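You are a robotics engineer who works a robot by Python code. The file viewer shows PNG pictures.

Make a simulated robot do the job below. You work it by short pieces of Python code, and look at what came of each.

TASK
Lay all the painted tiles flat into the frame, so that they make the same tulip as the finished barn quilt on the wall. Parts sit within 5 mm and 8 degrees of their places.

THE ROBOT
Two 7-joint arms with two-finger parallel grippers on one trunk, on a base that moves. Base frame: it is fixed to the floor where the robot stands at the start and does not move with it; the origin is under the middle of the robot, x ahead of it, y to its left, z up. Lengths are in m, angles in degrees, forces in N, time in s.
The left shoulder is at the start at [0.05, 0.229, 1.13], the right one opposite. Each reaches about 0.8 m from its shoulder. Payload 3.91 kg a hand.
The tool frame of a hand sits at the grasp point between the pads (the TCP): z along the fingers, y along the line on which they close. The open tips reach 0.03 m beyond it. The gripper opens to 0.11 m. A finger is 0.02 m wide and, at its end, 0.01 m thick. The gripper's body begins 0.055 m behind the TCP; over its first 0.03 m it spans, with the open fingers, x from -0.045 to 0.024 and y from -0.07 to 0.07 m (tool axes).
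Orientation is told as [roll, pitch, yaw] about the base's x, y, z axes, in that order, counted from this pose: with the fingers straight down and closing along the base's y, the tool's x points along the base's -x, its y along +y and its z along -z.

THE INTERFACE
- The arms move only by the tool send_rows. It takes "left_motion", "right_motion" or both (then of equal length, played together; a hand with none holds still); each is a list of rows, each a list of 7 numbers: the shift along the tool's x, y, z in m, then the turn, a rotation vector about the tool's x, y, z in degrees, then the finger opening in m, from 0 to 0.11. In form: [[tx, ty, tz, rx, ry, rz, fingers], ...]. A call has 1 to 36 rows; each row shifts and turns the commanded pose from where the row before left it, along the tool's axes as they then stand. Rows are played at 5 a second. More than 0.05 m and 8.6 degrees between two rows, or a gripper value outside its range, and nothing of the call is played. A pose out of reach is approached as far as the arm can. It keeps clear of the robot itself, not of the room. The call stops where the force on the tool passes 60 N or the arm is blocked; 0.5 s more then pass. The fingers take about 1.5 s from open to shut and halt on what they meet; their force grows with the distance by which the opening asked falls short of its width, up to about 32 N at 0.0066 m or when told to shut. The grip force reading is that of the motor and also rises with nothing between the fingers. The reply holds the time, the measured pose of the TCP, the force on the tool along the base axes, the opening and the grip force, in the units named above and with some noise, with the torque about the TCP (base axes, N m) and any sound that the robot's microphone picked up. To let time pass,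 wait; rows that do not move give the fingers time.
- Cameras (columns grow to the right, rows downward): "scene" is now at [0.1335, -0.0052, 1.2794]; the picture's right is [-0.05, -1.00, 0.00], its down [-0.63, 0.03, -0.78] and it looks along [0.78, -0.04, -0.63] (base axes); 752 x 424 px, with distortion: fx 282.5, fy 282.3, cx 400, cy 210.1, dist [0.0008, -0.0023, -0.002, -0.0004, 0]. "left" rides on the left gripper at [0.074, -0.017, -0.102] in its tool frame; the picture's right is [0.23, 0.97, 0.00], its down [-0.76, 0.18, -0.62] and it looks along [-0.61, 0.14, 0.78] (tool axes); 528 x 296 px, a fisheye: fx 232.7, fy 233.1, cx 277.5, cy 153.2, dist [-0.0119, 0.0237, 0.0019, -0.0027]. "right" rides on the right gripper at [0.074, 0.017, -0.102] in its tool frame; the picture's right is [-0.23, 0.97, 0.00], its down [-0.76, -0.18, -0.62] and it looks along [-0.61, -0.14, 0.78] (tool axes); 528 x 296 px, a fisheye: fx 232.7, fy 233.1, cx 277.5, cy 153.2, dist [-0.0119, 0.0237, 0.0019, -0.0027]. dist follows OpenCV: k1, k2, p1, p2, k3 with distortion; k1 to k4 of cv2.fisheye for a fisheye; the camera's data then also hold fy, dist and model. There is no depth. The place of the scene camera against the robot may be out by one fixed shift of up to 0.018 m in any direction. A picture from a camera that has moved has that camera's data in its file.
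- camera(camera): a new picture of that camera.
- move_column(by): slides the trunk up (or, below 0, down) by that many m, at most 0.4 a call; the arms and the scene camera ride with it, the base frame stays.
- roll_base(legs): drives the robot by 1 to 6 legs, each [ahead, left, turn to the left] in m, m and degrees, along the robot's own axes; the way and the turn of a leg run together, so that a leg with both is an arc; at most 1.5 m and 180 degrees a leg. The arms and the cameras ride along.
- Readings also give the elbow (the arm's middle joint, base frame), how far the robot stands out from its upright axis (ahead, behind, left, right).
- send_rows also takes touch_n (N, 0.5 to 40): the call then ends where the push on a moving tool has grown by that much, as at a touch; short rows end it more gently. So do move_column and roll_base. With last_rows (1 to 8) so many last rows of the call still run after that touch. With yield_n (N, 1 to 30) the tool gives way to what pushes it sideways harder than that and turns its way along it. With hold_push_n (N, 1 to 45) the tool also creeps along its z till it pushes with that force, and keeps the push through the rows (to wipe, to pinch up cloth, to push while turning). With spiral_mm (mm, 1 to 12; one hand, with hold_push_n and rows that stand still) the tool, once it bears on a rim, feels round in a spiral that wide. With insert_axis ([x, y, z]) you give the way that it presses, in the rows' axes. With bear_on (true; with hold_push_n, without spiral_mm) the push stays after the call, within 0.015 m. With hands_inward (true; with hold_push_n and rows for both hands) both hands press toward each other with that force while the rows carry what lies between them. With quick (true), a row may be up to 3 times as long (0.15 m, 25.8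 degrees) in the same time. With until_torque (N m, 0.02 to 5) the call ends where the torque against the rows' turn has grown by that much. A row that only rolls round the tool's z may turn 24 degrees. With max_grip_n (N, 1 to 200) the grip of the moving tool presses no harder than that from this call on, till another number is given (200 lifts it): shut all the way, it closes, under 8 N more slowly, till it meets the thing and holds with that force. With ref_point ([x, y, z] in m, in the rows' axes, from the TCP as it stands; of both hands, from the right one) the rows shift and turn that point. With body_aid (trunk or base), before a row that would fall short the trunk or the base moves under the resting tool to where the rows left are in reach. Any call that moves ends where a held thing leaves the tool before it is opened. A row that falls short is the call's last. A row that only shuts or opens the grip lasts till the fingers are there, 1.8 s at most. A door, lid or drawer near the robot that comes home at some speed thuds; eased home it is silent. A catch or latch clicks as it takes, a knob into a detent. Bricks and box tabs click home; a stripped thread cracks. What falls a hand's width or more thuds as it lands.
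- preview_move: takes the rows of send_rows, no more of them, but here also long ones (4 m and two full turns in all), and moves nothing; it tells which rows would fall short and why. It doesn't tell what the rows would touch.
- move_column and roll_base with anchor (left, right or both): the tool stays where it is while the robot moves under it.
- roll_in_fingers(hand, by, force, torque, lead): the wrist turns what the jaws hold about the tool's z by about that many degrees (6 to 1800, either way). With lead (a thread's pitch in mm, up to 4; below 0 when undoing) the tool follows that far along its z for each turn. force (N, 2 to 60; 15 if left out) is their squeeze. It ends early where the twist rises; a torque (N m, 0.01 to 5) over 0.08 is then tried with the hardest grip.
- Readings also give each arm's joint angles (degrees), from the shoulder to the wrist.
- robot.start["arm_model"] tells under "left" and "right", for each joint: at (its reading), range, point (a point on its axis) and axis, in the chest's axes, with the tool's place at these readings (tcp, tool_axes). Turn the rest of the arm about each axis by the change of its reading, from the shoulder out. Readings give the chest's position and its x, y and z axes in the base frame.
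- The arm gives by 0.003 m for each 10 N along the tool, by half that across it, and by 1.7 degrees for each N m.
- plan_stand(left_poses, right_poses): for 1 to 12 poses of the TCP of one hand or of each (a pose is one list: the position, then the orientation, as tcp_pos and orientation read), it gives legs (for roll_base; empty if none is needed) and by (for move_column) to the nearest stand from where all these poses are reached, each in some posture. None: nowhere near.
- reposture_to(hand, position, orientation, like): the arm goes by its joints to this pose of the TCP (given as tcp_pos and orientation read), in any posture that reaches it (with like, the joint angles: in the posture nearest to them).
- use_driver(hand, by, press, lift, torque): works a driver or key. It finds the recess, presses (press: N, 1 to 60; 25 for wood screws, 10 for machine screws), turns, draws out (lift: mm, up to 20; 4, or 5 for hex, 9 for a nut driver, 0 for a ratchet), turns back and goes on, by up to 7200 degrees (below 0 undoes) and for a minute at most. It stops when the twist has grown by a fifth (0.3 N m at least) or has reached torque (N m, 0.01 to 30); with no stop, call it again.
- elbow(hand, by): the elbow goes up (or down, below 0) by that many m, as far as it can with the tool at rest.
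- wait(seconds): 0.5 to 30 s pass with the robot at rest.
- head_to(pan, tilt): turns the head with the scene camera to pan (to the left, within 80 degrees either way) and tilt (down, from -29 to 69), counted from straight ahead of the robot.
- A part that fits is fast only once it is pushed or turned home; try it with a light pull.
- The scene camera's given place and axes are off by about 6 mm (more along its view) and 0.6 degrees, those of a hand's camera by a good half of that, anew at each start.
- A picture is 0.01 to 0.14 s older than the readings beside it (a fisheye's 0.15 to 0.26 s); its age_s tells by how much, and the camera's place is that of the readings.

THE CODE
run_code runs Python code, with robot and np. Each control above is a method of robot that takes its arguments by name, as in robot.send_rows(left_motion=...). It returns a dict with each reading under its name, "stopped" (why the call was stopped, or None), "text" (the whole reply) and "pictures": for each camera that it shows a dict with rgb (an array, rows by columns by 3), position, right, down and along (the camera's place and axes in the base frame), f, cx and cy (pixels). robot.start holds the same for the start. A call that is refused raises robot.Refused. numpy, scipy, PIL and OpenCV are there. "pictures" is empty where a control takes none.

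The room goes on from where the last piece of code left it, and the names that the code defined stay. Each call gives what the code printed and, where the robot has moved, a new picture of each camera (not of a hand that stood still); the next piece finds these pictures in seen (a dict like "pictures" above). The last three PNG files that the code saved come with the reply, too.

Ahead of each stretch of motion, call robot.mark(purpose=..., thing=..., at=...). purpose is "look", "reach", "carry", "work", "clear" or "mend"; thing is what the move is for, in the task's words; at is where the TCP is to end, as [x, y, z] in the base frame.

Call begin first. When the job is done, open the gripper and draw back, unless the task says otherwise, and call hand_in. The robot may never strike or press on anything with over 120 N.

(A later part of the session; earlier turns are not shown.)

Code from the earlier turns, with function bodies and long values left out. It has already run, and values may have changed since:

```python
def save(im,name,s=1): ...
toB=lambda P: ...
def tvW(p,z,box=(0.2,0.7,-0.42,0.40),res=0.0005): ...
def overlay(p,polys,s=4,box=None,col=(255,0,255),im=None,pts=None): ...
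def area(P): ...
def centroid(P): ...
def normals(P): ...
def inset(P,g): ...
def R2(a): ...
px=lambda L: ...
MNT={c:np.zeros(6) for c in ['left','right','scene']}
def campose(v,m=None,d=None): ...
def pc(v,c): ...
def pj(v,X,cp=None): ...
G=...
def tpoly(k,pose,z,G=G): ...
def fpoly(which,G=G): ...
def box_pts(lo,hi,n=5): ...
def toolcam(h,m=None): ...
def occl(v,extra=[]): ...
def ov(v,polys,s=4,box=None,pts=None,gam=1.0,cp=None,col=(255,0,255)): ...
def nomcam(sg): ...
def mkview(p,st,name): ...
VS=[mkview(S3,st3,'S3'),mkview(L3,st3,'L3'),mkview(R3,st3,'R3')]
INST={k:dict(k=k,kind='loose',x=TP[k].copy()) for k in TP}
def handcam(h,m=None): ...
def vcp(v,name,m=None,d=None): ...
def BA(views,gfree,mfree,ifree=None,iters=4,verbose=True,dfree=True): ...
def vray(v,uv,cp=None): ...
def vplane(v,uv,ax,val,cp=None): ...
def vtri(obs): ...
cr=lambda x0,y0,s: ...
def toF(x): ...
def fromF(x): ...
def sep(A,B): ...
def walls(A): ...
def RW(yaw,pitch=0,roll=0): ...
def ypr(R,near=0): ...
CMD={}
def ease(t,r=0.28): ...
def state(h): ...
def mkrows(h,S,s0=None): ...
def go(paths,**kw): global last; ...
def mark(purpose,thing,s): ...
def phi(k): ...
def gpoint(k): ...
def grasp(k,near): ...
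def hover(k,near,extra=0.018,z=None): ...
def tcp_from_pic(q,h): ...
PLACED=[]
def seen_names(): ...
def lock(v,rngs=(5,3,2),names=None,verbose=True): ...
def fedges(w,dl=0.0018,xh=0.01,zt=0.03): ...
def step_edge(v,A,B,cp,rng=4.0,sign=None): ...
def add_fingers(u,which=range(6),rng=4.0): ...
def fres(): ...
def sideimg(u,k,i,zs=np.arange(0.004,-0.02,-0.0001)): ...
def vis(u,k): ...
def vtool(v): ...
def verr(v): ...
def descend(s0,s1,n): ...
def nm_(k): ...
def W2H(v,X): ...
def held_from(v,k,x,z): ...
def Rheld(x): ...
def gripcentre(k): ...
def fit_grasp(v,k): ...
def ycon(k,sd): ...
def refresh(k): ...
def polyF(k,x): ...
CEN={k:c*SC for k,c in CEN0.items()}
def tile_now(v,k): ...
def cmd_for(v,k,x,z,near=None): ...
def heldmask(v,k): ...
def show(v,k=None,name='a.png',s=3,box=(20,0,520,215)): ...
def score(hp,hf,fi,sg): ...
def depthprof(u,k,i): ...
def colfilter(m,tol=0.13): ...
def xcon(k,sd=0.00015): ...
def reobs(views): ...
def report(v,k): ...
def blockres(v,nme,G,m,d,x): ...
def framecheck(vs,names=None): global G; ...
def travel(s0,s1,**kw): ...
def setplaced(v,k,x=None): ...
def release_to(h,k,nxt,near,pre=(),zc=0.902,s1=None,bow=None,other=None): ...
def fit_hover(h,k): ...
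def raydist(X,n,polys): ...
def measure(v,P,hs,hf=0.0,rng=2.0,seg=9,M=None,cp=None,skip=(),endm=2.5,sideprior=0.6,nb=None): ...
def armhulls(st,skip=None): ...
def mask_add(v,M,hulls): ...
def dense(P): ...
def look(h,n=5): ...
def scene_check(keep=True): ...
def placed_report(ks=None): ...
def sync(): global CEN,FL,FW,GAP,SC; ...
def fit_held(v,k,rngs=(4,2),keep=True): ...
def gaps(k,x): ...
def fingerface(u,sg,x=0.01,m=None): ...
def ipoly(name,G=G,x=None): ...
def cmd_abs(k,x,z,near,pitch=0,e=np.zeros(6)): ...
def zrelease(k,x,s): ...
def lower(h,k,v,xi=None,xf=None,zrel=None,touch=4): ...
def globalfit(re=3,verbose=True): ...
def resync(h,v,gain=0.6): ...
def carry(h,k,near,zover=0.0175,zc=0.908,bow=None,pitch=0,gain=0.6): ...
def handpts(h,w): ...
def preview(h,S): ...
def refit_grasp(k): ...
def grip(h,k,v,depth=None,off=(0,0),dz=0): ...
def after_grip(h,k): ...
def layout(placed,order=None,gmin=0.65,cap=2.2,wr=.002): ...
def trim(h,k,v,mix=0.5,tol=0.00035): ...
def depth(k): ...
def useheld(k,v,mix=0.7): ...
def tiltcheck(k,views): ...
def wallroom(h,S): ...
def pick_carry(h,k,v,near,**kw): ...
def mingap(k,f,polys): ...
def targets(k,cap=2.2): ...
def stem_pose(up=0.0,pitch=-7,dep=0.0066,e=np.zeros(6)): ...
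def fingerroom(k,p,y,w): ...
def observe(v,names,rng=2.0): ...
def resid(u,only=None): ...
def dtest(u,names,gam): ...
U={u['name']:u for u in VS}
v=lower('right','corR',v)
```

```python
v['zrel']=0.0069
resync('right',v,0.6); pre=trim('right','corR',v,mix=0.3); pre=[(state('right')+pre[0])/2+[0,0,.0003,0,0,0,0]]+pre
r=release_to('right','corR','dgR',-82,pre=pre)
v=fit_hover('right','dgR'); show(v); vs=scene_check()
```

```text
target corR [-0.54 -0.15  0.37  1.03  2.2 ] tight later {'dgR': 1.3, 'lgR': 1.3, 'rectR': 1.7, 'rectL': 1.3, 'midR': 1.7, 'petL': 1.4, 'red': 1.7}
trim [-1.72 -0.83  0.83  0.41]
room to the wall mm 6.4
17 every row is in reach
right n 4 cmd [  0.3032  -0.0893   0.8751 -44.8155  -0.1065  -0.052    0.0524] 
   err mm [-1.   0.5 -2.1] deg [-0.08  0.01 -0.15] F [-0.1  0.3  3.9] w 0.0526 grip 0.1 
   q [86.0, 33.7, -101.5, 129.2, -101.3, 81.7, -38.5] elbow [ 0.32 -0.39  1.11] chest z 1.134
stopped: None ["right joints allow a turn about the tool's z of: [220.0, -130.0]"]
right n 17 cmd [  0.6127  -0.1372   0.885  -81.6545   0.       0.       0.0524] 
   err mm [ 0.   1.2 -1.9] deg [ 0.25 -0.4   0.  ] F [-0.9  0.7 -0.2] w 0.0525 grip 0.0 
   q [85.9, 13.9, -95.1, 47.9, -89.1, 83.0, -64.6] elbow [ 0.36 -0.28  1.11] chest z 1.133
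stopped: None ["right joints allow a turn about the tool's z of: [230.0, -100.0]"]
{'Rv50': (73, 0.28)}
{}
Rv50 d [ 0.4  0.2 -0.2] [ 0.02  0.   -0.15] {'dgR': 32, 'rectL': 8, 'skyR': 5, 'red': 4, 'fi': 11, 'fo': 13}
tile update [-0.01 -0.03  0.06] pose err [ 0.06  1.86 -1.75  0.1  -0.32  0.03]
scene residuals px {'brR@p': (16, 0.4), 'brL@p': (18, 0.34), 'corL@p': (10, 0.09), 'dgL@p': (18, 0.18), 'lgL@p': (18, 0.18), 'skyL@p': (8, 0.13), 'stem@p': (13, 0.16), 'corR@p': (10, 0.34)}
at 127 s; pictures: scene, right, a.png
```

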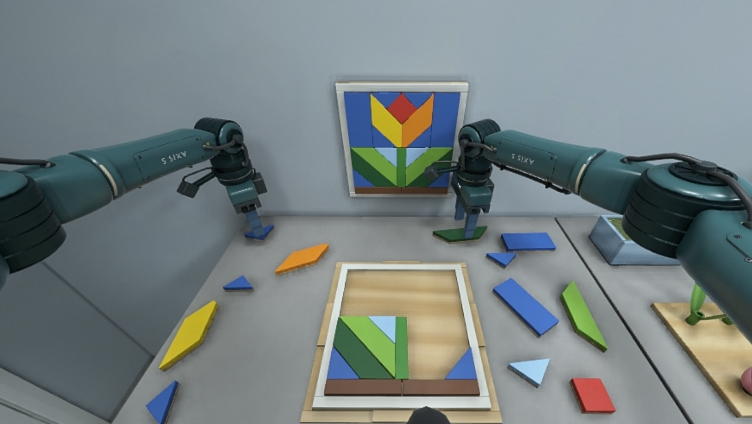

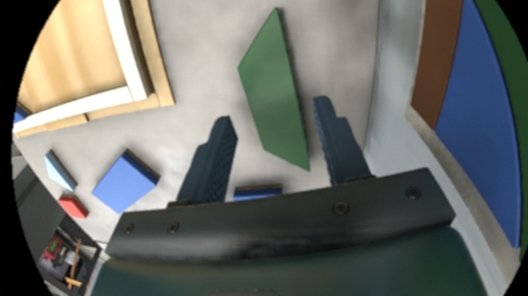

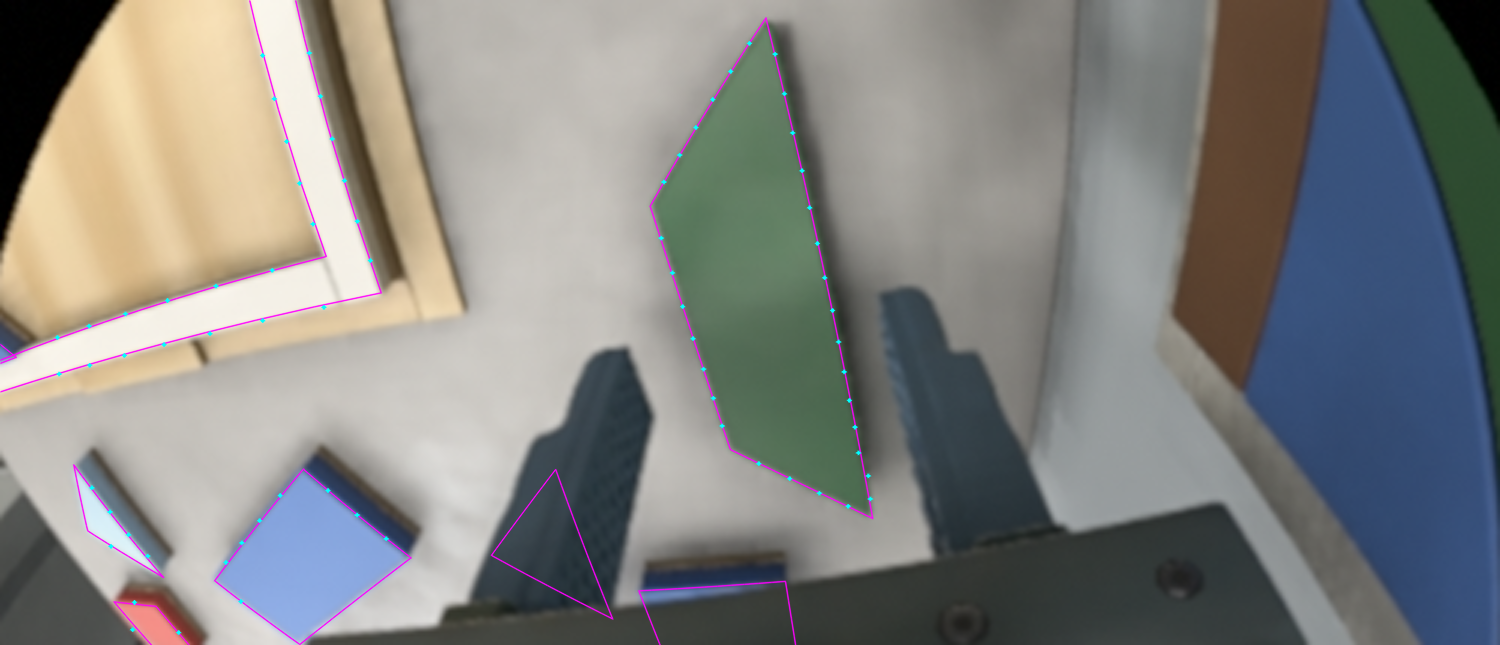

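```python
def moved(k,keep):
    n=k+'@p'; names={u['name'] for u in keep}
    for u in VS:
        if u['name'] not in names: u['obs'].pop(n,None); u.setdefault('drop',set()).add(n)
    INST[n]['prior']=(INST[n]['x'].copy(),np.array([.0012,.0012,1.0]))
moved('brR',[vs,v]); resid(vs,True)
globalfit(re=2,verbose=False); placed_report(); resid(vs,True)
for k in('brR','corR'): tiltcheck(k,[vs,v])
save(np.concatenate([ov(vs,[ipoly(k+'@p') for k in PLACED]+[ipoly('fi')],8,(310,300,500,405),gam=.7),ov(vs,[],8,(310,340,500,405),gam=.7)]),'a.png')
```

```text
Sv51 {'brR@p': {0: 0.3, 1: 1.4, 2: 0.0, 3: 0.1}, 'brL@p': {0: -0.0, 1: -1.3, 2: 0.1, 3: -0.0}, 'corL@p': {0: -0.0, 1: -0.0, 2: -0.1}, 'dgL@p': {0: 0.1, 1: 0.2, 2: -0.2, 3: 0.1}, 'lgL@p': {0: -0.0, 1: -0.1, 2: 0.2, 3: -0.2}, 'skyL@p': {0: -0.1, 1: 0.0, 2: 0.0}, 'stem@p': {1: 0.1, 2: 0.2, 3: 0.1}, 'corR@p': {0: -0.3, 1: -0.2, 2: 0.4}, 'fi': {0: 0.1, 1: -0.2, 2: 0.1}, 'fo': {0: -0.0, 1: -0.0, 2: 0.1, 3: -0.6}}
fit 8.4s
   brR off mm [-0.82 -0.7 ] deg -0.15
   brL off mm [-0.5   0.49] deg 0.18
   corL off mm [-1.19  0.59] deg 0.35
   dgL off mm [-0.18  0.95] deg -0.51
   lgL off mm [-0.52 -0.12] deg -0.21
   skyL off mm [0.29 0.07] deg 0.27
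   stem off mm [-0.9   0.12] deg 0.45
   corR off mm [-0.89 -0.57] deg 0.02
Sv51 {'brR@p': {0: 0.2, 1: 1.5, 2: 0.1, 3: 0.0}, 'brL@p': {0: -0.1, 1: -1.4, 2: 0.2, 3: 0.1}, 'corL@p': {0: 0.1, 1: -0.1, 2: -0.1}, 'dgL@p': {0: 0.1, 1: 0.2, 2: -0.2, 3: 0.1}, 'lgL@p': {0: -0.0, 1: -0.2, 2: 0.2, 3: -0.1}, 'skyL@p': {0: -0.1, 1: -0.1, 2: 0.0}, 'stem@p': {1: 0.1, 2: 0.2, 3: 0.2}, 'corR@p': {0: 0.0, 1: -0.0, 2: 0.0}, 'fi': {0: 0.1, 1: -0.2, 2: 0.1}, 'fo': {0: -0.1, 1: -0.0, 2: 0.1, 3: -0.7}}
brR shift [ 0.4 -1.3  1.3] dz -1.1 tilt [3.7 0.9] sd [3.2 2.8 2. ] corner heights [-4.8  2.2  2.5 -4.5]
corR shift [ 0.1 -0.1 -0. ] dz -0.3 tilt [-0.2  0. ] sd [3.  3.9 2.6] corner heights [-0.4 -0.2 -0.3]
at 127 s; pictures: a.png
```

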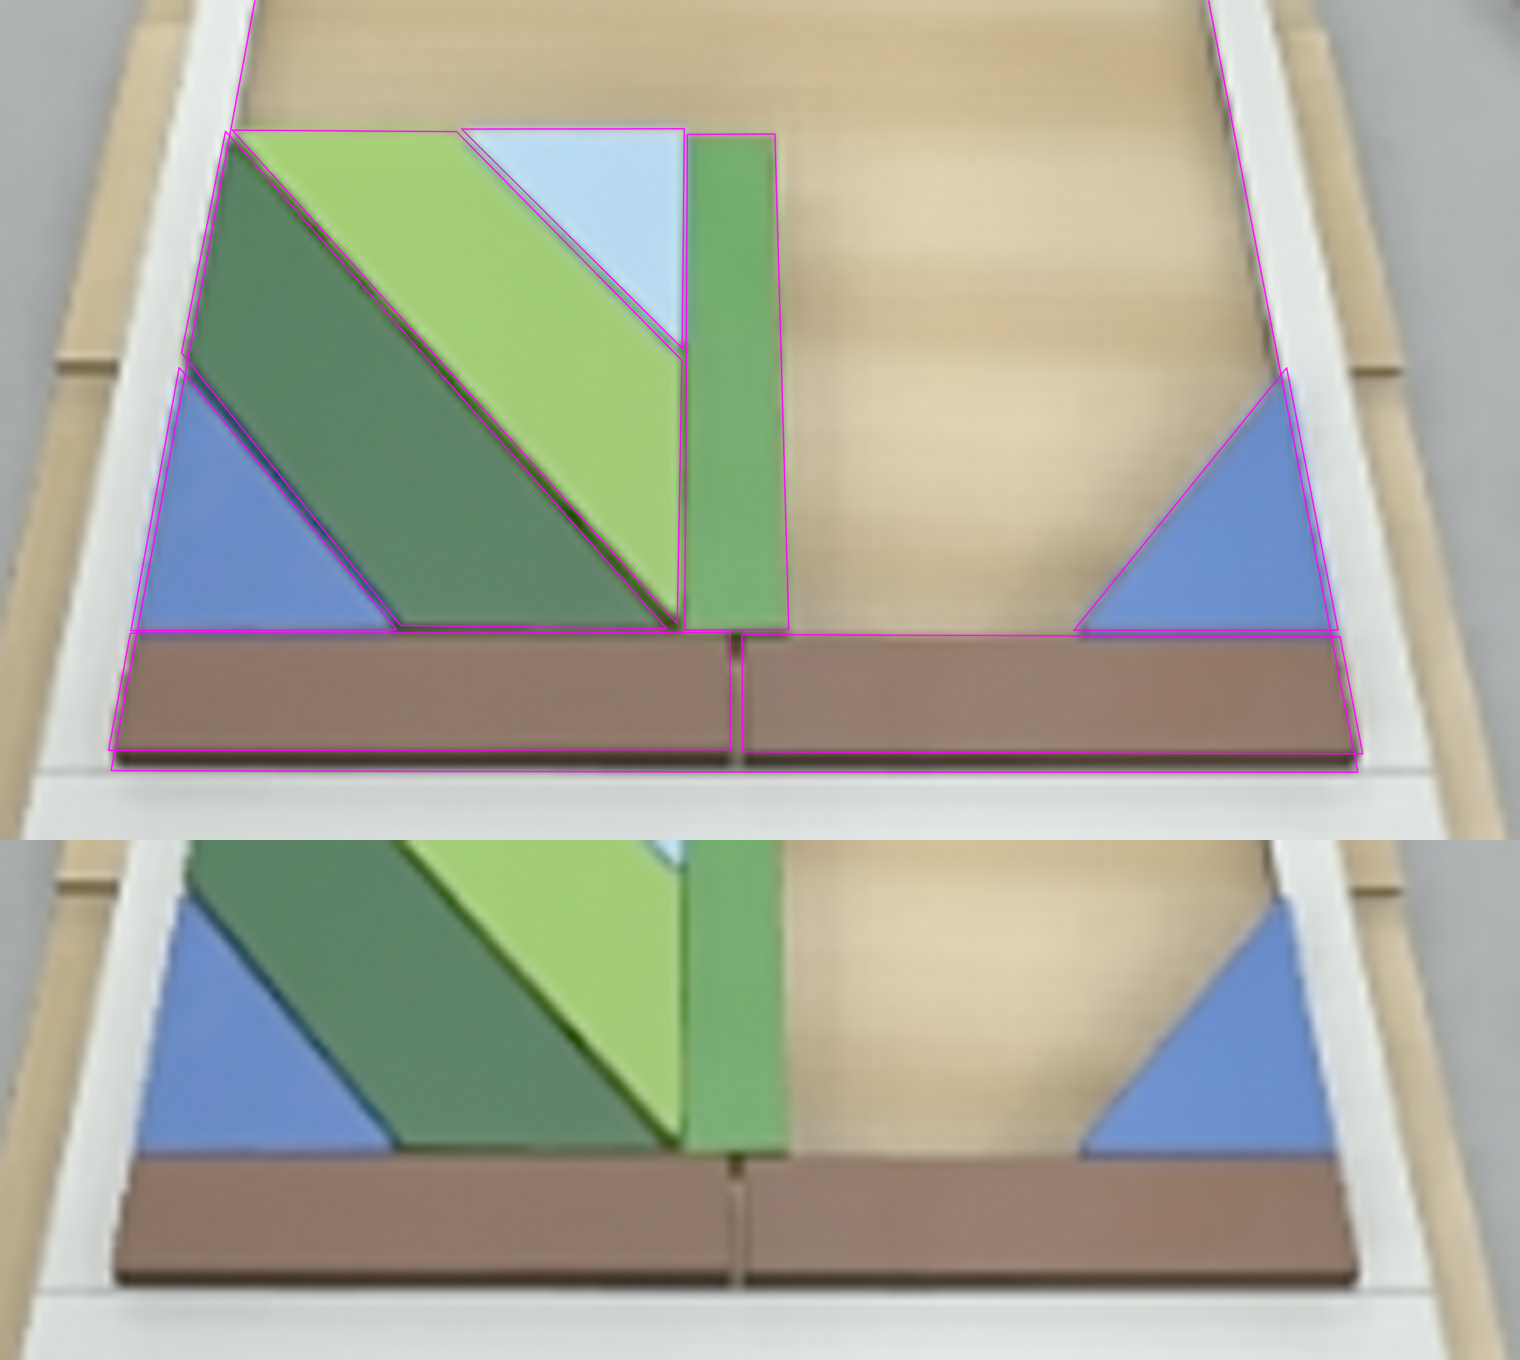

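```python
resync('right',v,0.7); DEPTH=0.0068
v=pick_carry('right','dgR',v,-45,gain=0.5)
```

```text
step [ -0.   -1.9 -25.1] -0.1 width 0.0343 wall 6.5
right n 7 cmd [  0.6127  -0.1376   0.8587 -81.6187  -0.2294   0.0315   0.    ] 
   err mm [-0.8 -0.5 -1.2] deg [-0.18  0.23  0.07] F [ 0.  -0.3  0.1] w 0.0339 grip 16.1 
   q [83.6, 13.7, -95.5, 46.8, -89.8, 80.6, -64.8] elbow [ 0.35 -0.28  1.1 ] chest z 1.133
stopped: None ["right joints allow a turn about the tool's z of: [230.0, -100.0]"]
{'Rv52': (38, 0.11)}
{}
Rv52 d [0.5 1.  1.5] [ 0.1  -0.06  0.06] {'rectL': 7, 'skyR': 5, 'red': 3, 'fi': 10, 'fo': 13}
shift by grip [-0.17  0.69 -0.39] edges [7 1 1 6] rms 0.15
grip centre mm [ -0.02  -0.62 -24.88] angle -0.21 tilt [-0.18 -0.13] pose err [ 0.39  1.31  1.18 -0.12  0.36  0.14]
grip centre [  0.02  -0.21 -24.09] depth 5.91 sd z 0.28 shift [-0.56  0.08 -0.02] pose err [-0.37  0.71  0.39 -0.22  0.29  0.07]
target dgR [-1.09 -0.23 -0.42  0.19  1.32] tight later {'lgR': 1.3, 'rectR': 1.7, 'rectL': 1.3, 'midR': 1.8, 'petL': 1.5, 'red': 1.7}
room to the wall mm 6.6
16 every row is in reach
right n 16 cmd [  0.3296  -0.0651   0.8858 -44.994    0.       0.       0.    ] 
   err mm [-0.1 -0.4  0.2] deg [-0.11 -0.1  -0.2 ] F [ 0.2  0.8 -0.8] w 0.0339 grip 15.6 
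   q [87.2, 29.1, -98.7, 122.3, -97.5, 83.0, -41.1] elbow [ 0.33 -0.36  1.12] chest z 1.1327
stopped: None ["right joints allow a turn about the tool's z of: [220.0, -130.0]"]
{'Rv53': (79, 0.2)}
{}
Rv53 d [ 1.   0.5 -0. ] [ 0.11  0.   -0.05] {'brR@p': 13, 'lgL@p': 7, 'skyL@p': 14, 'stem@p': 18, 'corR@p': 3, 'fi': 7, 'fo': 17}
in hand change [-0.06  0.5  -0.19  0.11 -0.03  0.05] edges [6 2 1 6] rms 0.15
neighbours moved by {'lgL@p': [-0.3, -0.2, -0.0], 'corR@p': [-0.2, 0.0, -0.0]}
tile off nominal mm [0.57 0.03] deg -0.17 over seat 18.5 tilt [0.06 0.24] pose err [ 1.   -0.1   0.46 -0.17 -0.07 -0.1 ]
gaps mm {'right': 1.0, 'brR': 2.4, 'stem': 1.3, 'corR': 2.5}
at 133 s; pictures: scene, right, g.png, a.png
```

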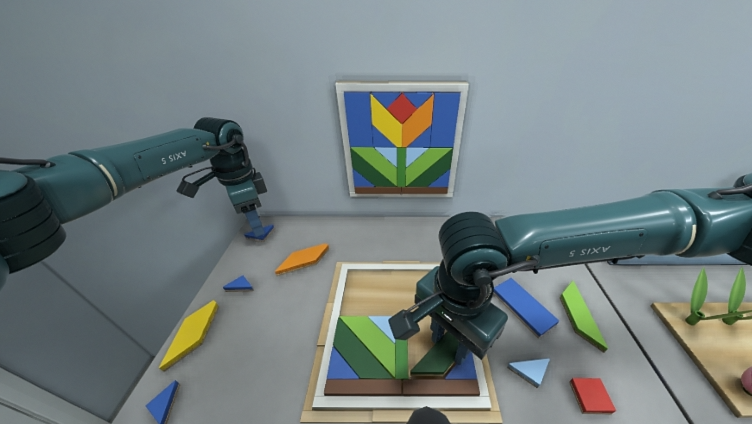

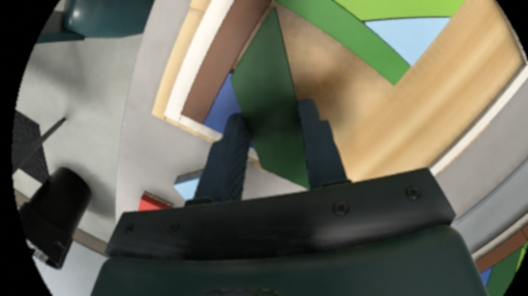

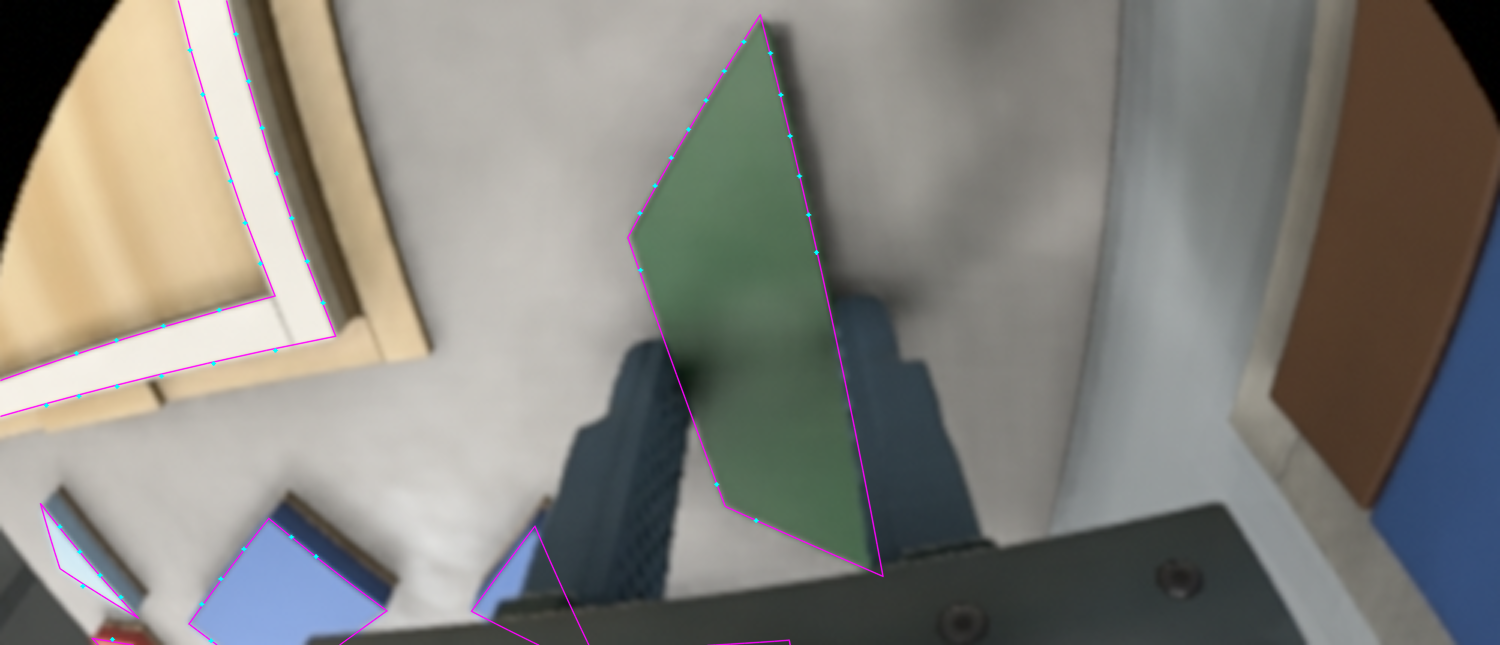

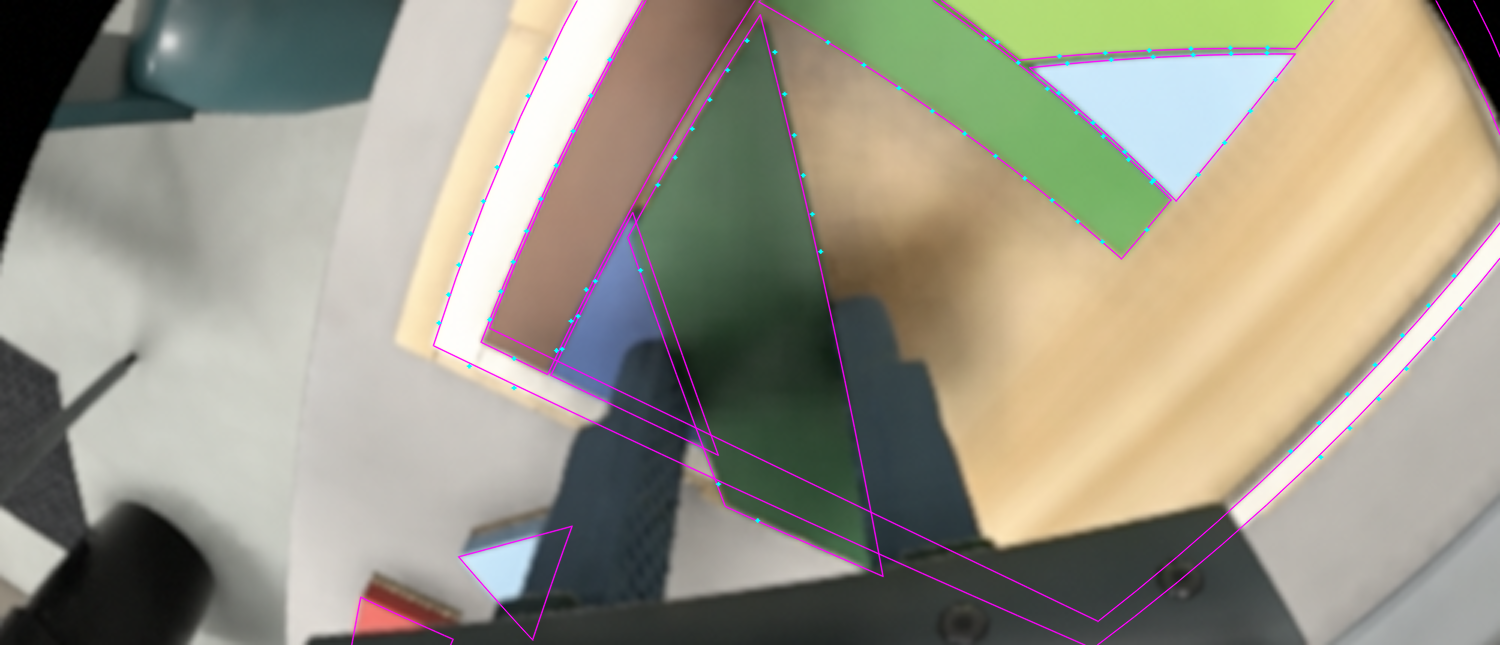

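```python
def zrelease(k,x,s):
    R=RW(*s[3:6]); w=gpoint(k)[1]/2; need=0.0007
    low=(box_pts([-.01,0,.03],[.01,0,.03],2)@R.T)[:,2].min()+s[2]
    for sg in(1,-1):
        Q=(np.array([[-.0115,sg*(w+.0005),.03],[.0115,sg*(w+.0005),.03],[.0115,sg*(w+.022),.03],[-.0115,sg*(w+.022),.03]])@R.T+s[:3])[:,:2]
        Q=(Q-[G['fx'],G['fy']])@R2(G['fa']); Q=Q if area(Q)>0 else Q[::-1]
        if min(g for g,_ in walls(Q))<0: need=max(need,G['zr']+.0012-low)
        for j in PLACED:
            if sep(polyF(j,toF(INST[j+'@p']['x'])),Q)[0]<0.001: need=max(need,G['zq']+.0015-low)
    return need
OVR={}
_targets=targets
def targets(k,cap=2.2):
    a,b=_targets(k,cap)
    if k in OVR:
        i,f=OVR[k]; a=a if i is None else fromF(np.r_[CEN[k]+np.array(i[:2])/1e3,(list(i)+[0])[2]]); b=b if f is None else fromF(np.r_[CEN[k]+np.array(f[:2])/1e3,(list(f)+[0])[2]])
    return a,b
globalfit(re=0,verbose=False); useheld('dgR',v,0.7); report(v,'dgR')
OVR['dgR']=((0.2,0.25),(-0.8,0.15))
for x in targets('dgR'): gaps('dgR',x)
v=lower('right','dgR',v)
```

```text
fit 8.0s
tile off nominal mm [0.81 0.28] deg -0.3 over seat 18.5 tilt [0.1  0.24] pose err [ 0.97 -0.18  0.42 -0.17 -0.07 -0.11]
target dgR [-0.98 -0.22 -0.31  0.19  1.31] tight later {'lgR': 1.3, 'rectR': 1.7, 'rectL': 1.3, 'midR': 1.8, 'petL': 1.5, 'red': 1.7}
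gaps mm {'right': 1.4, 'brR': 1.8, 'stem': 1.3, 'corR': 2.5}
gaps mm {'right': 1.3, 'brR': 0.8, 'stem': 1.3, 'corR': 1.7}
target dgR [-0.98 -0.22 -0.31  0.19  1.31] tight later {'lgR': 1.3, 'rectR': 1.7, 'rectL': 1.3, 'midR': 1.8, 'petL': 1.5, 'red': 1.7}
release height 7.5 correction [-0.6  -0.04 -0.4   0.3 ]
right n 11 cmd [  0.328   -0.0653   0.8748 -44.6956   0.       0.       0.    ] 
   err mm [-0.1 -0.2 -0. ] deg [ 0.1 -0.1 -0.1] F [ 1.3  0.7 -0.7] w 0.0339 grip 15.5 
   q [86.0, 28.9, -99.7, 122.2, -99.2, 82.2, -41.2] elbow [ 0.33 -0.36  1.11] chest z 1.1327
stopped: None ["right joints allow a turn about the tool's z of: [220.0, -130.0]"]
{'Rv54': (86, 0.2)}
{}
Rv54 d [ 0.7  0.4 -0.3] [ 0.02 -0.01 -0.06] {'brR@p': 14, 'lgL@p': 10, 'skyL@p': 15, 'stem@p': 19, 'corR@p': 3, 'fi': 7, 'fo': 18}
in hand change [-1.39 -0.1  -0.54  0.16 -0.05  0.02] edges [5 3 2 6] rms 0.58
neighbours moved by {'lgL@p': [-0.2, -0.1, -0.0]}
tile off nominal mm [-1.18  0.3 ] deg 0.18 over seat 7.6 tilt [0.07 0.25] pose err [ 0.59 -0.03  0.59  0.01 -0.09 -0.1 ]
gaps mm {'right': 1.5, 'brR': 0.3, 'stem': 1.3, 'corR': 1.5}
at 135 s; pictures: scene, right, a.png
```

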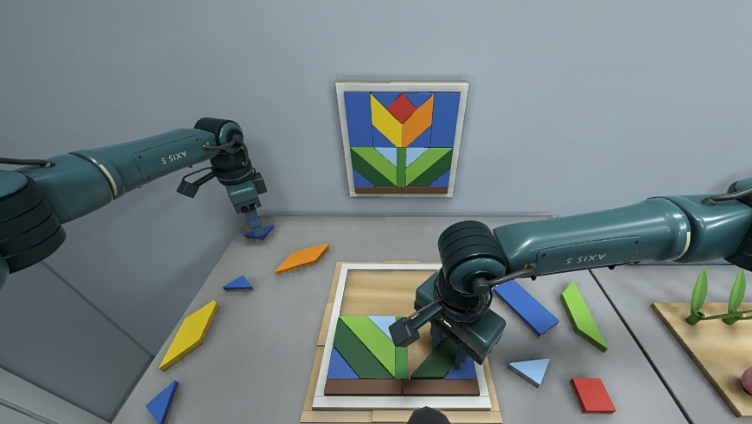

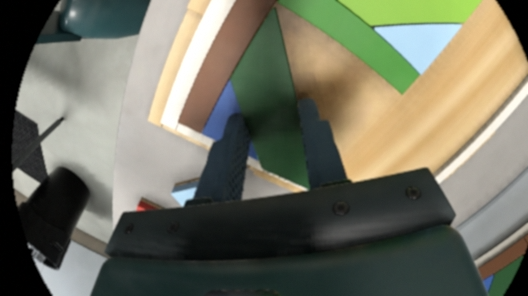

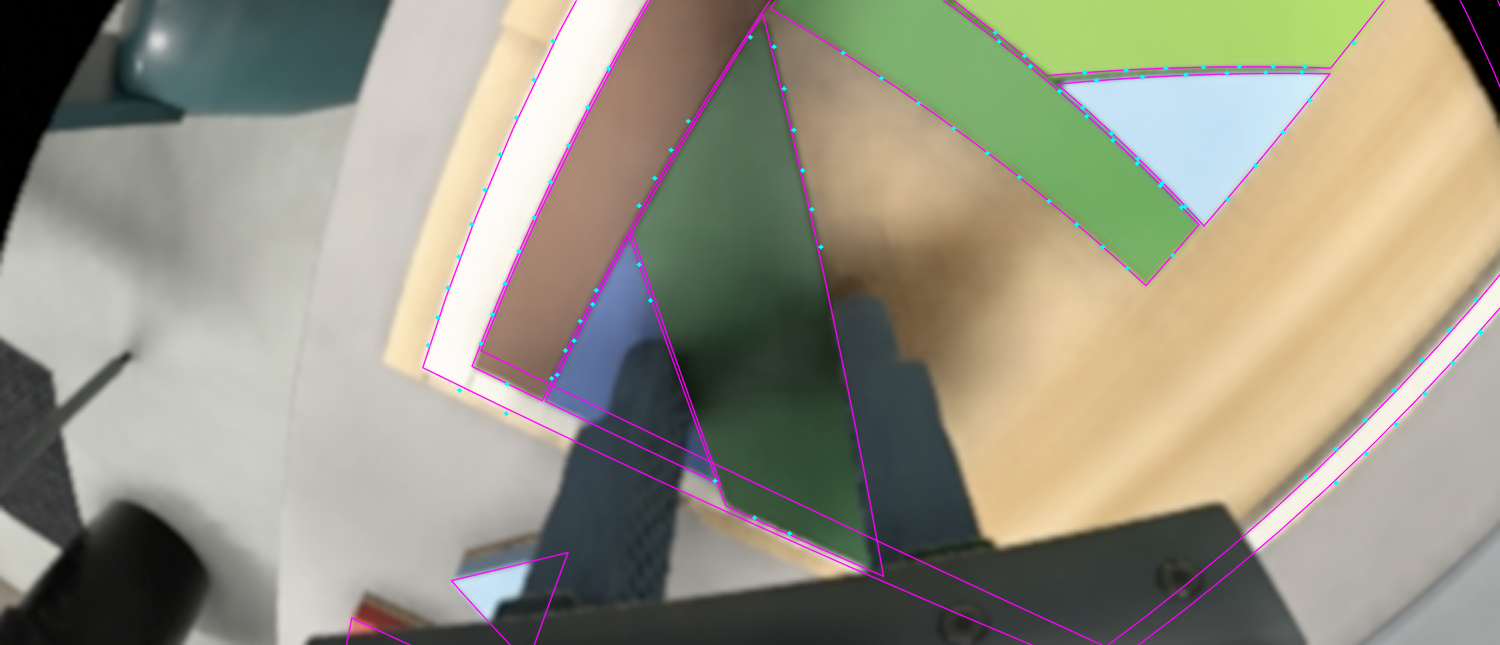

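```python
resync('right',v,0.6); setplaced(v,'dgR')
r=release_to('right','dgR','lgR',-3)
v=fit_hover('right','lgR'); show(v); vs=scene_check()
```

```text
room to the wall mm 235.2
15 every row is in reach
right n 1 cmd [  0.3283  -0.0653   0.8752 -44.6886  -0.0562  -0.0574   0.0523] 
   err mm [-0.4 -0.2 -0.3] deg [ 0.09 -0.04 -0.04] F [ 0.2  0.3 -0.5] w 0.0518 grip 0.0 
   q [86.0, 28.9, -99.7, 122.2, -99.2, 82.2, -41.2] elbow [ 0.33 -0.36  1.11] chest z 1.1327
stopped: None ["right joints allow a turn about the tool's z of: [220.0, -130.0]"]
right n 15 cmd [ 0.4098 -0.3139  0.885  -3.2212  0.      0.      0.0523] 
   err mm [ 0.1 -0.4  0.8] deg [0.02 0.4  0.2 ] F [ 0.  -0.3 -0.3] w 0.0518 grip 0.1 
   q [88.9, 67.4, -100.1, 111.6, -94.2, 80.1, -132.4] elbow [ 0.19 -0.51  1.13] chest z 1.1356
stopped: None ["right joints allow a turn about the tool's z of: [300.0, -40.0]"]
{'Rv55': (82, 0.13)}
{}
Rv55 d [ 0.4 -0.6 -0.7] [0.2  0.03 0.05] {'rectL': 30, 'lgR': 31, 'fi': 9, 'fo': 12}
tile update [ 0.03 -0.01 -0.  ] pose err [ 0.51 -1.    0.53  0.11  0.47  0.32]
scene residuals px {'brR@p': (18, 0.17), 'brL@p': (18, 0.25), 'corL@p': (10, 0.07), 'dgL@p': (17, 0.17), 'lgL@p': (17, 0.17), 'skyL@p': (8, 0.09), 'stem@p': (13, 0.18), 'corR@p': (10, 0.28), 'dgR@p': (17, 0.86)}
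at 139 s; pictures: scene, right, a.png
```

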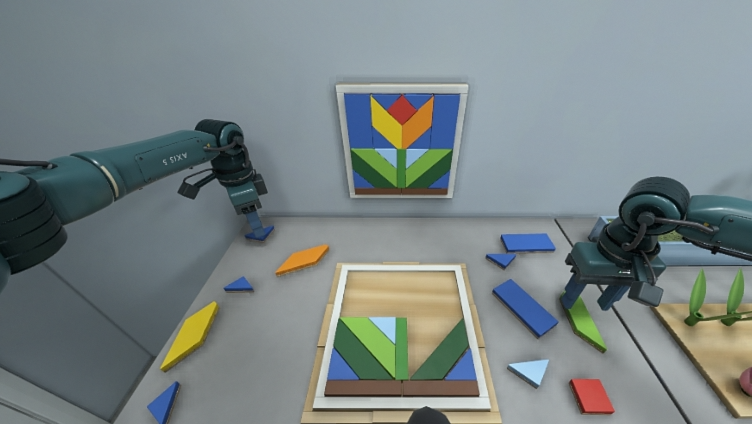

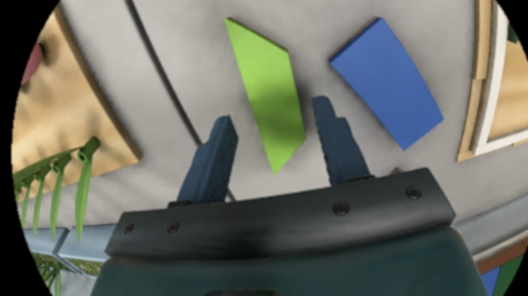

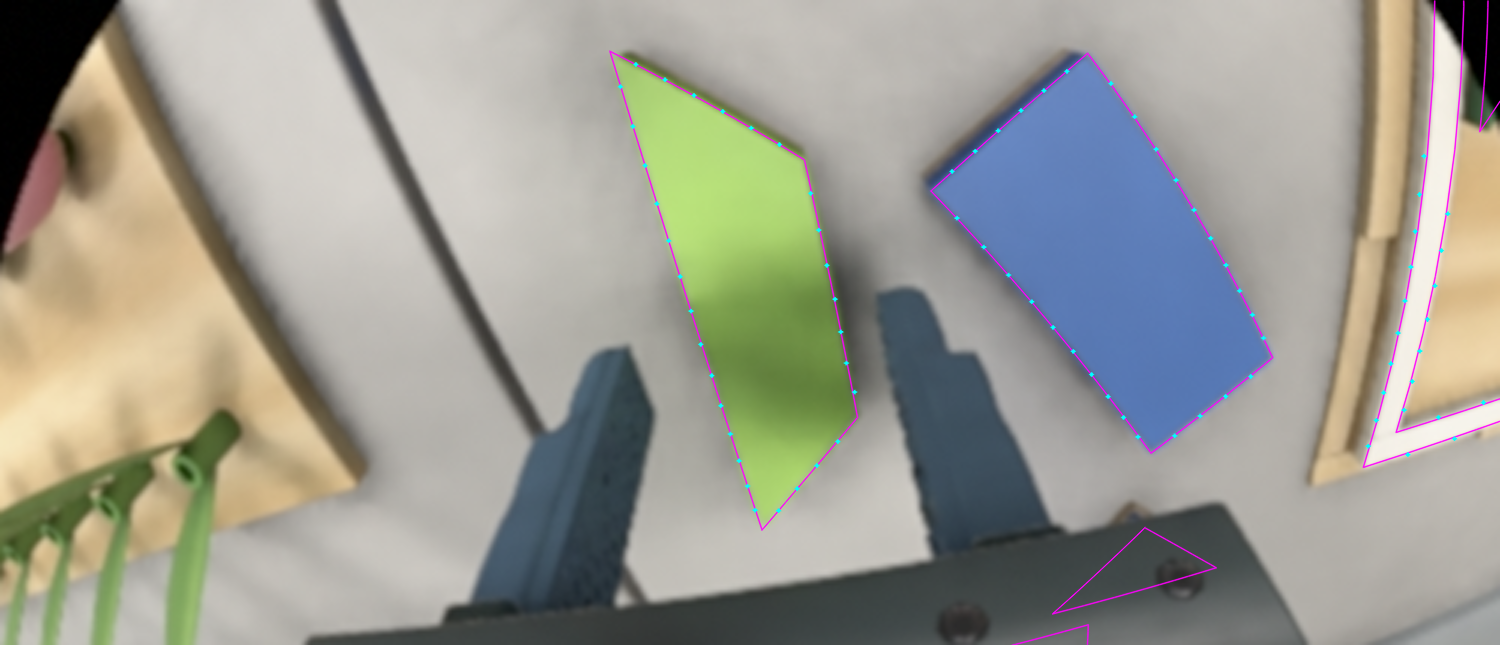

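```python
INST['dgR@p']['prior']=(INST['dgR@p']['x'].copy(),np.array([.002,.002,2.]))
for rep in range(2): observe(vs,['dgR@p','corR@p'],3); BA([vs],[],[],ifree=['dgR@p'],verbose=False)
placed_report(['dgR']); resid(vs,True); tiltcheck('dgR',[vs]); gaps('dgR',INST['dgR@p']['x'])
save(np.concatenate([ov(vs,[ipoly(k+'@p') for k in PLACED]+[ipoly('fi')],9,(390,305,495,400),gam=.7),ov(vs,[],9,(390,305,495,400),gam=.7)],1),'a.png')
```

```text
dgR off mm [1.11 0.52] deg 0.98
Sv56 {'brR@p': {0: 0.1, 1: -0.4, 2: -0.1, 3: 0.1}, 'brL@p': {0: -0.2, 1: 0.4, 2: 0.2, 3: 0.1}, 'corL@p': {0: 0.1, 1: -0.1, 2: -0.1}, 'dgL@p': {0: 0.1, 1: 0.2, 2: -0.2, 3: 0.1}, 'lgL@p': {0: -0.0, 1: -0.1, 2: 0.2, 3: -0.2}, 'skyL@p': {0: -0.1, 1: -0.1, 2: 0.1}, 'stem@p': {1: 0.1, 2: 0.1, 3: 0.2}, 'corR@p': {0: 0.0, 1: -0.1, 2: -0.2}, 'dgR@p': {0: -0.7, 1: 0.1, 2: -0.2, 3: -0.1}, 'fi': {0: 0.0, 2: 0.1}, 'fo': {0: -0.1, 2: 0.0}}
dgR shift [-0.4  0.5 -0.5] dz -0.0 tilt [-1.7 -1.7] sd [2.8 2.2 2.1] corner heights [-2.9 -1.4  1.5  2.9]
gaps mm {'right': 1.8, 'brR': 1.8, 'stem': 1.6, 'corR': 2.8}
at 139 s; pictures: a.png
```

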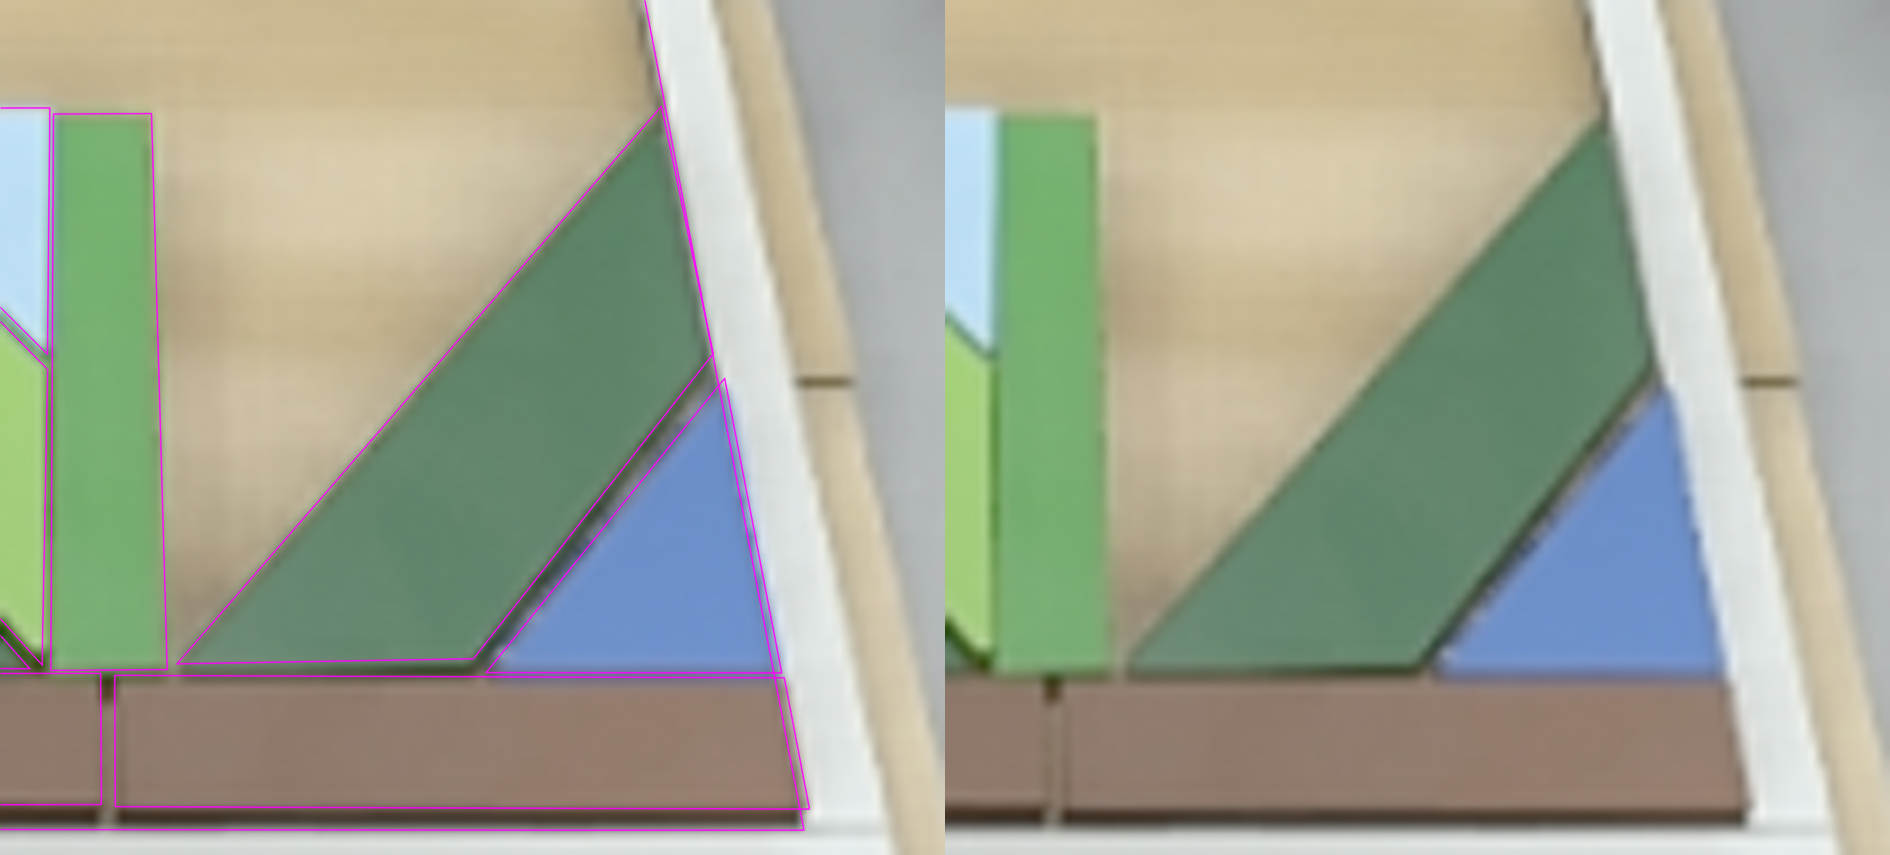

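```python
def lower(h,k,v,xi=None,xf=None,zrel=None,touch=4,pushed=None):
    a,b=targets(k); xi=a if xi is None else xi; xf=b if xf is None else xf
    s0=state(h); T,_=tile_now(v,k); e=verr(v)
    if zrel is None: sf=cmd_for(v,k,xf,G['zq']); sf[:3]+=e[:3]; zrel=zrelease(k,xf,sf)
    sa=cmd_for(v,k,xi,T[2]-0.0004); sb=cmd_for(v,k,xi,G['zq']+zrel); sc=cmd_for(v,k,xf,G['zq']+zrel)
    print('release height',round(zrel*1e3,1),'correction',np.round((sa-s0)[:4]*[1e3,1e3,1e3,1],2))
    n=max(3,int(np.ceil((sa[2]-sb[2])/0.0022))); S=[(s0+sa)/2,sa]+[sa+(sb-sa)*u for u in np.arange(1,n+1)/n]
    m=max(1,int(np.ceil(np.linalg.norm((sc-sb)[:2])/0.0014))); S+=[sb+(sc-sb)*u for u in np.arange(1,m+1)/m]+[sc,sc,sc]
    mark('carry',nm_(k),sc); r=go({h:S},touch_n=touch)
    if r['stopped']:
        i=int(r['stopped'].split('row ')[1].split()[0])-1; CMD[h]['p']=S[max(0,i-1)][:3].copy(); CMD[h]['a']=S[max(0,i-1)][3:6].copy()
    for j,x in (pushed or {}).items(): INST[j+'@p']['x']=fromF(np.r_[CEN[j]+np.array(x[:2])/1e3,x[2]]); moved(j,[])
    v=look(h); v['xf']=xf; v['zrel']=zrel; fit_held(v,k); show(v,k); return v
globalfit(verbose=False); placed_report(PLACED[-3:])
OVR['lgR']=((5.5,-1.1),(-1.6,-0.4))
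for x in targets('lgR'): gaps('lgR',x)
resync('right',v,0.6)
v=pick_carry('right','lgR',v,-45,gain=0.5)
```

```text
fit 11.4s
   stem off mm [-0.87  0.08] deg 0.47
   corR off mm [-1.13 -0.43] deg -0.05
   dgR off mm [1.17 0.56] deg 0.99
layout Positive directional derivative for linesearch 0.65
layout Positive directional derivative for linesearch 0.4
target lgR [ 1.49  0.63  4.3  -0.53  1.33] tight later {'rectR': 0.4, 'rectL': 1.3, 'petL': 1.9, 'red': 1.7}
gaps mm {'right': 0.8, 'stem': 1.9, 'dgR': 1.8}
gaps mm {'right': 1.5, 'brR': 0.9, 'stem': 1.2, 'dgR': -2.7}
step [ -0.3   0.8 -27.7] -0.09 width 0.0343 wall 234.5
right n 7 cmd [ 0.4097 -0.3136  0.8579 -3.2707  0.2623  0.1076  0.    ] 
   err mm [-0.4 -1.4 -1.2] deg [ 0.07 -0.06 -0.11] F [ 0.4 -0.4  0.4] w 0.0337 grip 13.0 
   q [85.4, 66.6, -101.3, 110.8, -97.3, 76.2, -131.6] elbow [ 0.19 -0.51  1.12] chest z 1.1356
stopped: None ["right joints allow a turn about the tool's z of: [300.0, -40.0]"]
{'Rv57': (42, 0.11)}
{}
Rv57 d [0.3 1.1 0.6] [ 0.09 -0.03  0.04] {'rectL': 27, 'fi': 6, 'fo': 9}
shift by grip [-0.08  0.95  0.1 ] edges [1 7 8] rms 0.13
grip centre mm [  0.58   0.09 -21.97] angle 0.03 tilt [-0.13 -0.11] pose err [-0.49  0.5  -0.86  0.09 -0.15  0.02]
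grip centre [  0.66   0.05 -22.13] depth 7.87 sd z 0.23 shift [-0.03  0.86  0.07] pose err [-0.51  0.48 -0.7   0.09 -0.15 -0.02]
layout Positive directional derivative for linesearch 0.65
layout Positive directional derivative for linesearch 0.4
target lgR [ 1.49  0.63  4.3  -0.53  1.33] tight later {'rectR': 0.4, 'rectL': 1.3, 'petL': 1.9, 'red': 1.7}
room to the wall mm 235.0
16 every row is in reach
right n 16 cmd [  0.3597  -0.0411   0.8839 -44.7521   0.       0.       0.    ] 
   err mm [-0.2 -1.1  0.2] deg [0.25 0.   0.  ] F [ 0.1 -0.1 -0.3] w 0.0337 grip 12.3 
   q [87.1, 24.2, -98.7, 113.7, -96.4, 82.1, -45.4] elbow [ 0.34 -0.34  1.12] chest z 1.1349
stopped: None ["right joints allow a turn about the tool's z of: [220.0, -120.0]"]
{'Rv58': (102, 0.2)}
{}
Rv58 d [ 1.   0.5 -0.2] [ 0.07  0.16 -0.13] {'skyR': 2, 'brR@p': 18, 'lgL@p': 10, 'skyL@p': 17, 'stem@p': 13, 'corR@p': 9, 'dgR@p': 7, 'fi': 9, 'fo': 17}
in hand change [ 0.02 -0.09 -0.   -0.02  0.01 -0.  ] edges [1 7 7] rms 0.08
neighbours moved by {'lgL@p': [-0.1, 0.2, 0.2], 'corR@p': [-0.1, -0.1, 0.2], 'dgR@p': [-0.4, 0.3, 0.0]}
tile off nominal mm [ 5.72 -1.28] deg 0.21 over seat 18.3 tilt [0.04 0.15] pose err [ 0.24 -0.17  0.26  0.21  0.04 -0.05]
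gaps mm {'right': 0.7, 'stem': 2.3, 'dgR': 2.1}
at 145 s; pictures: scene, right, g.png, a.png
```

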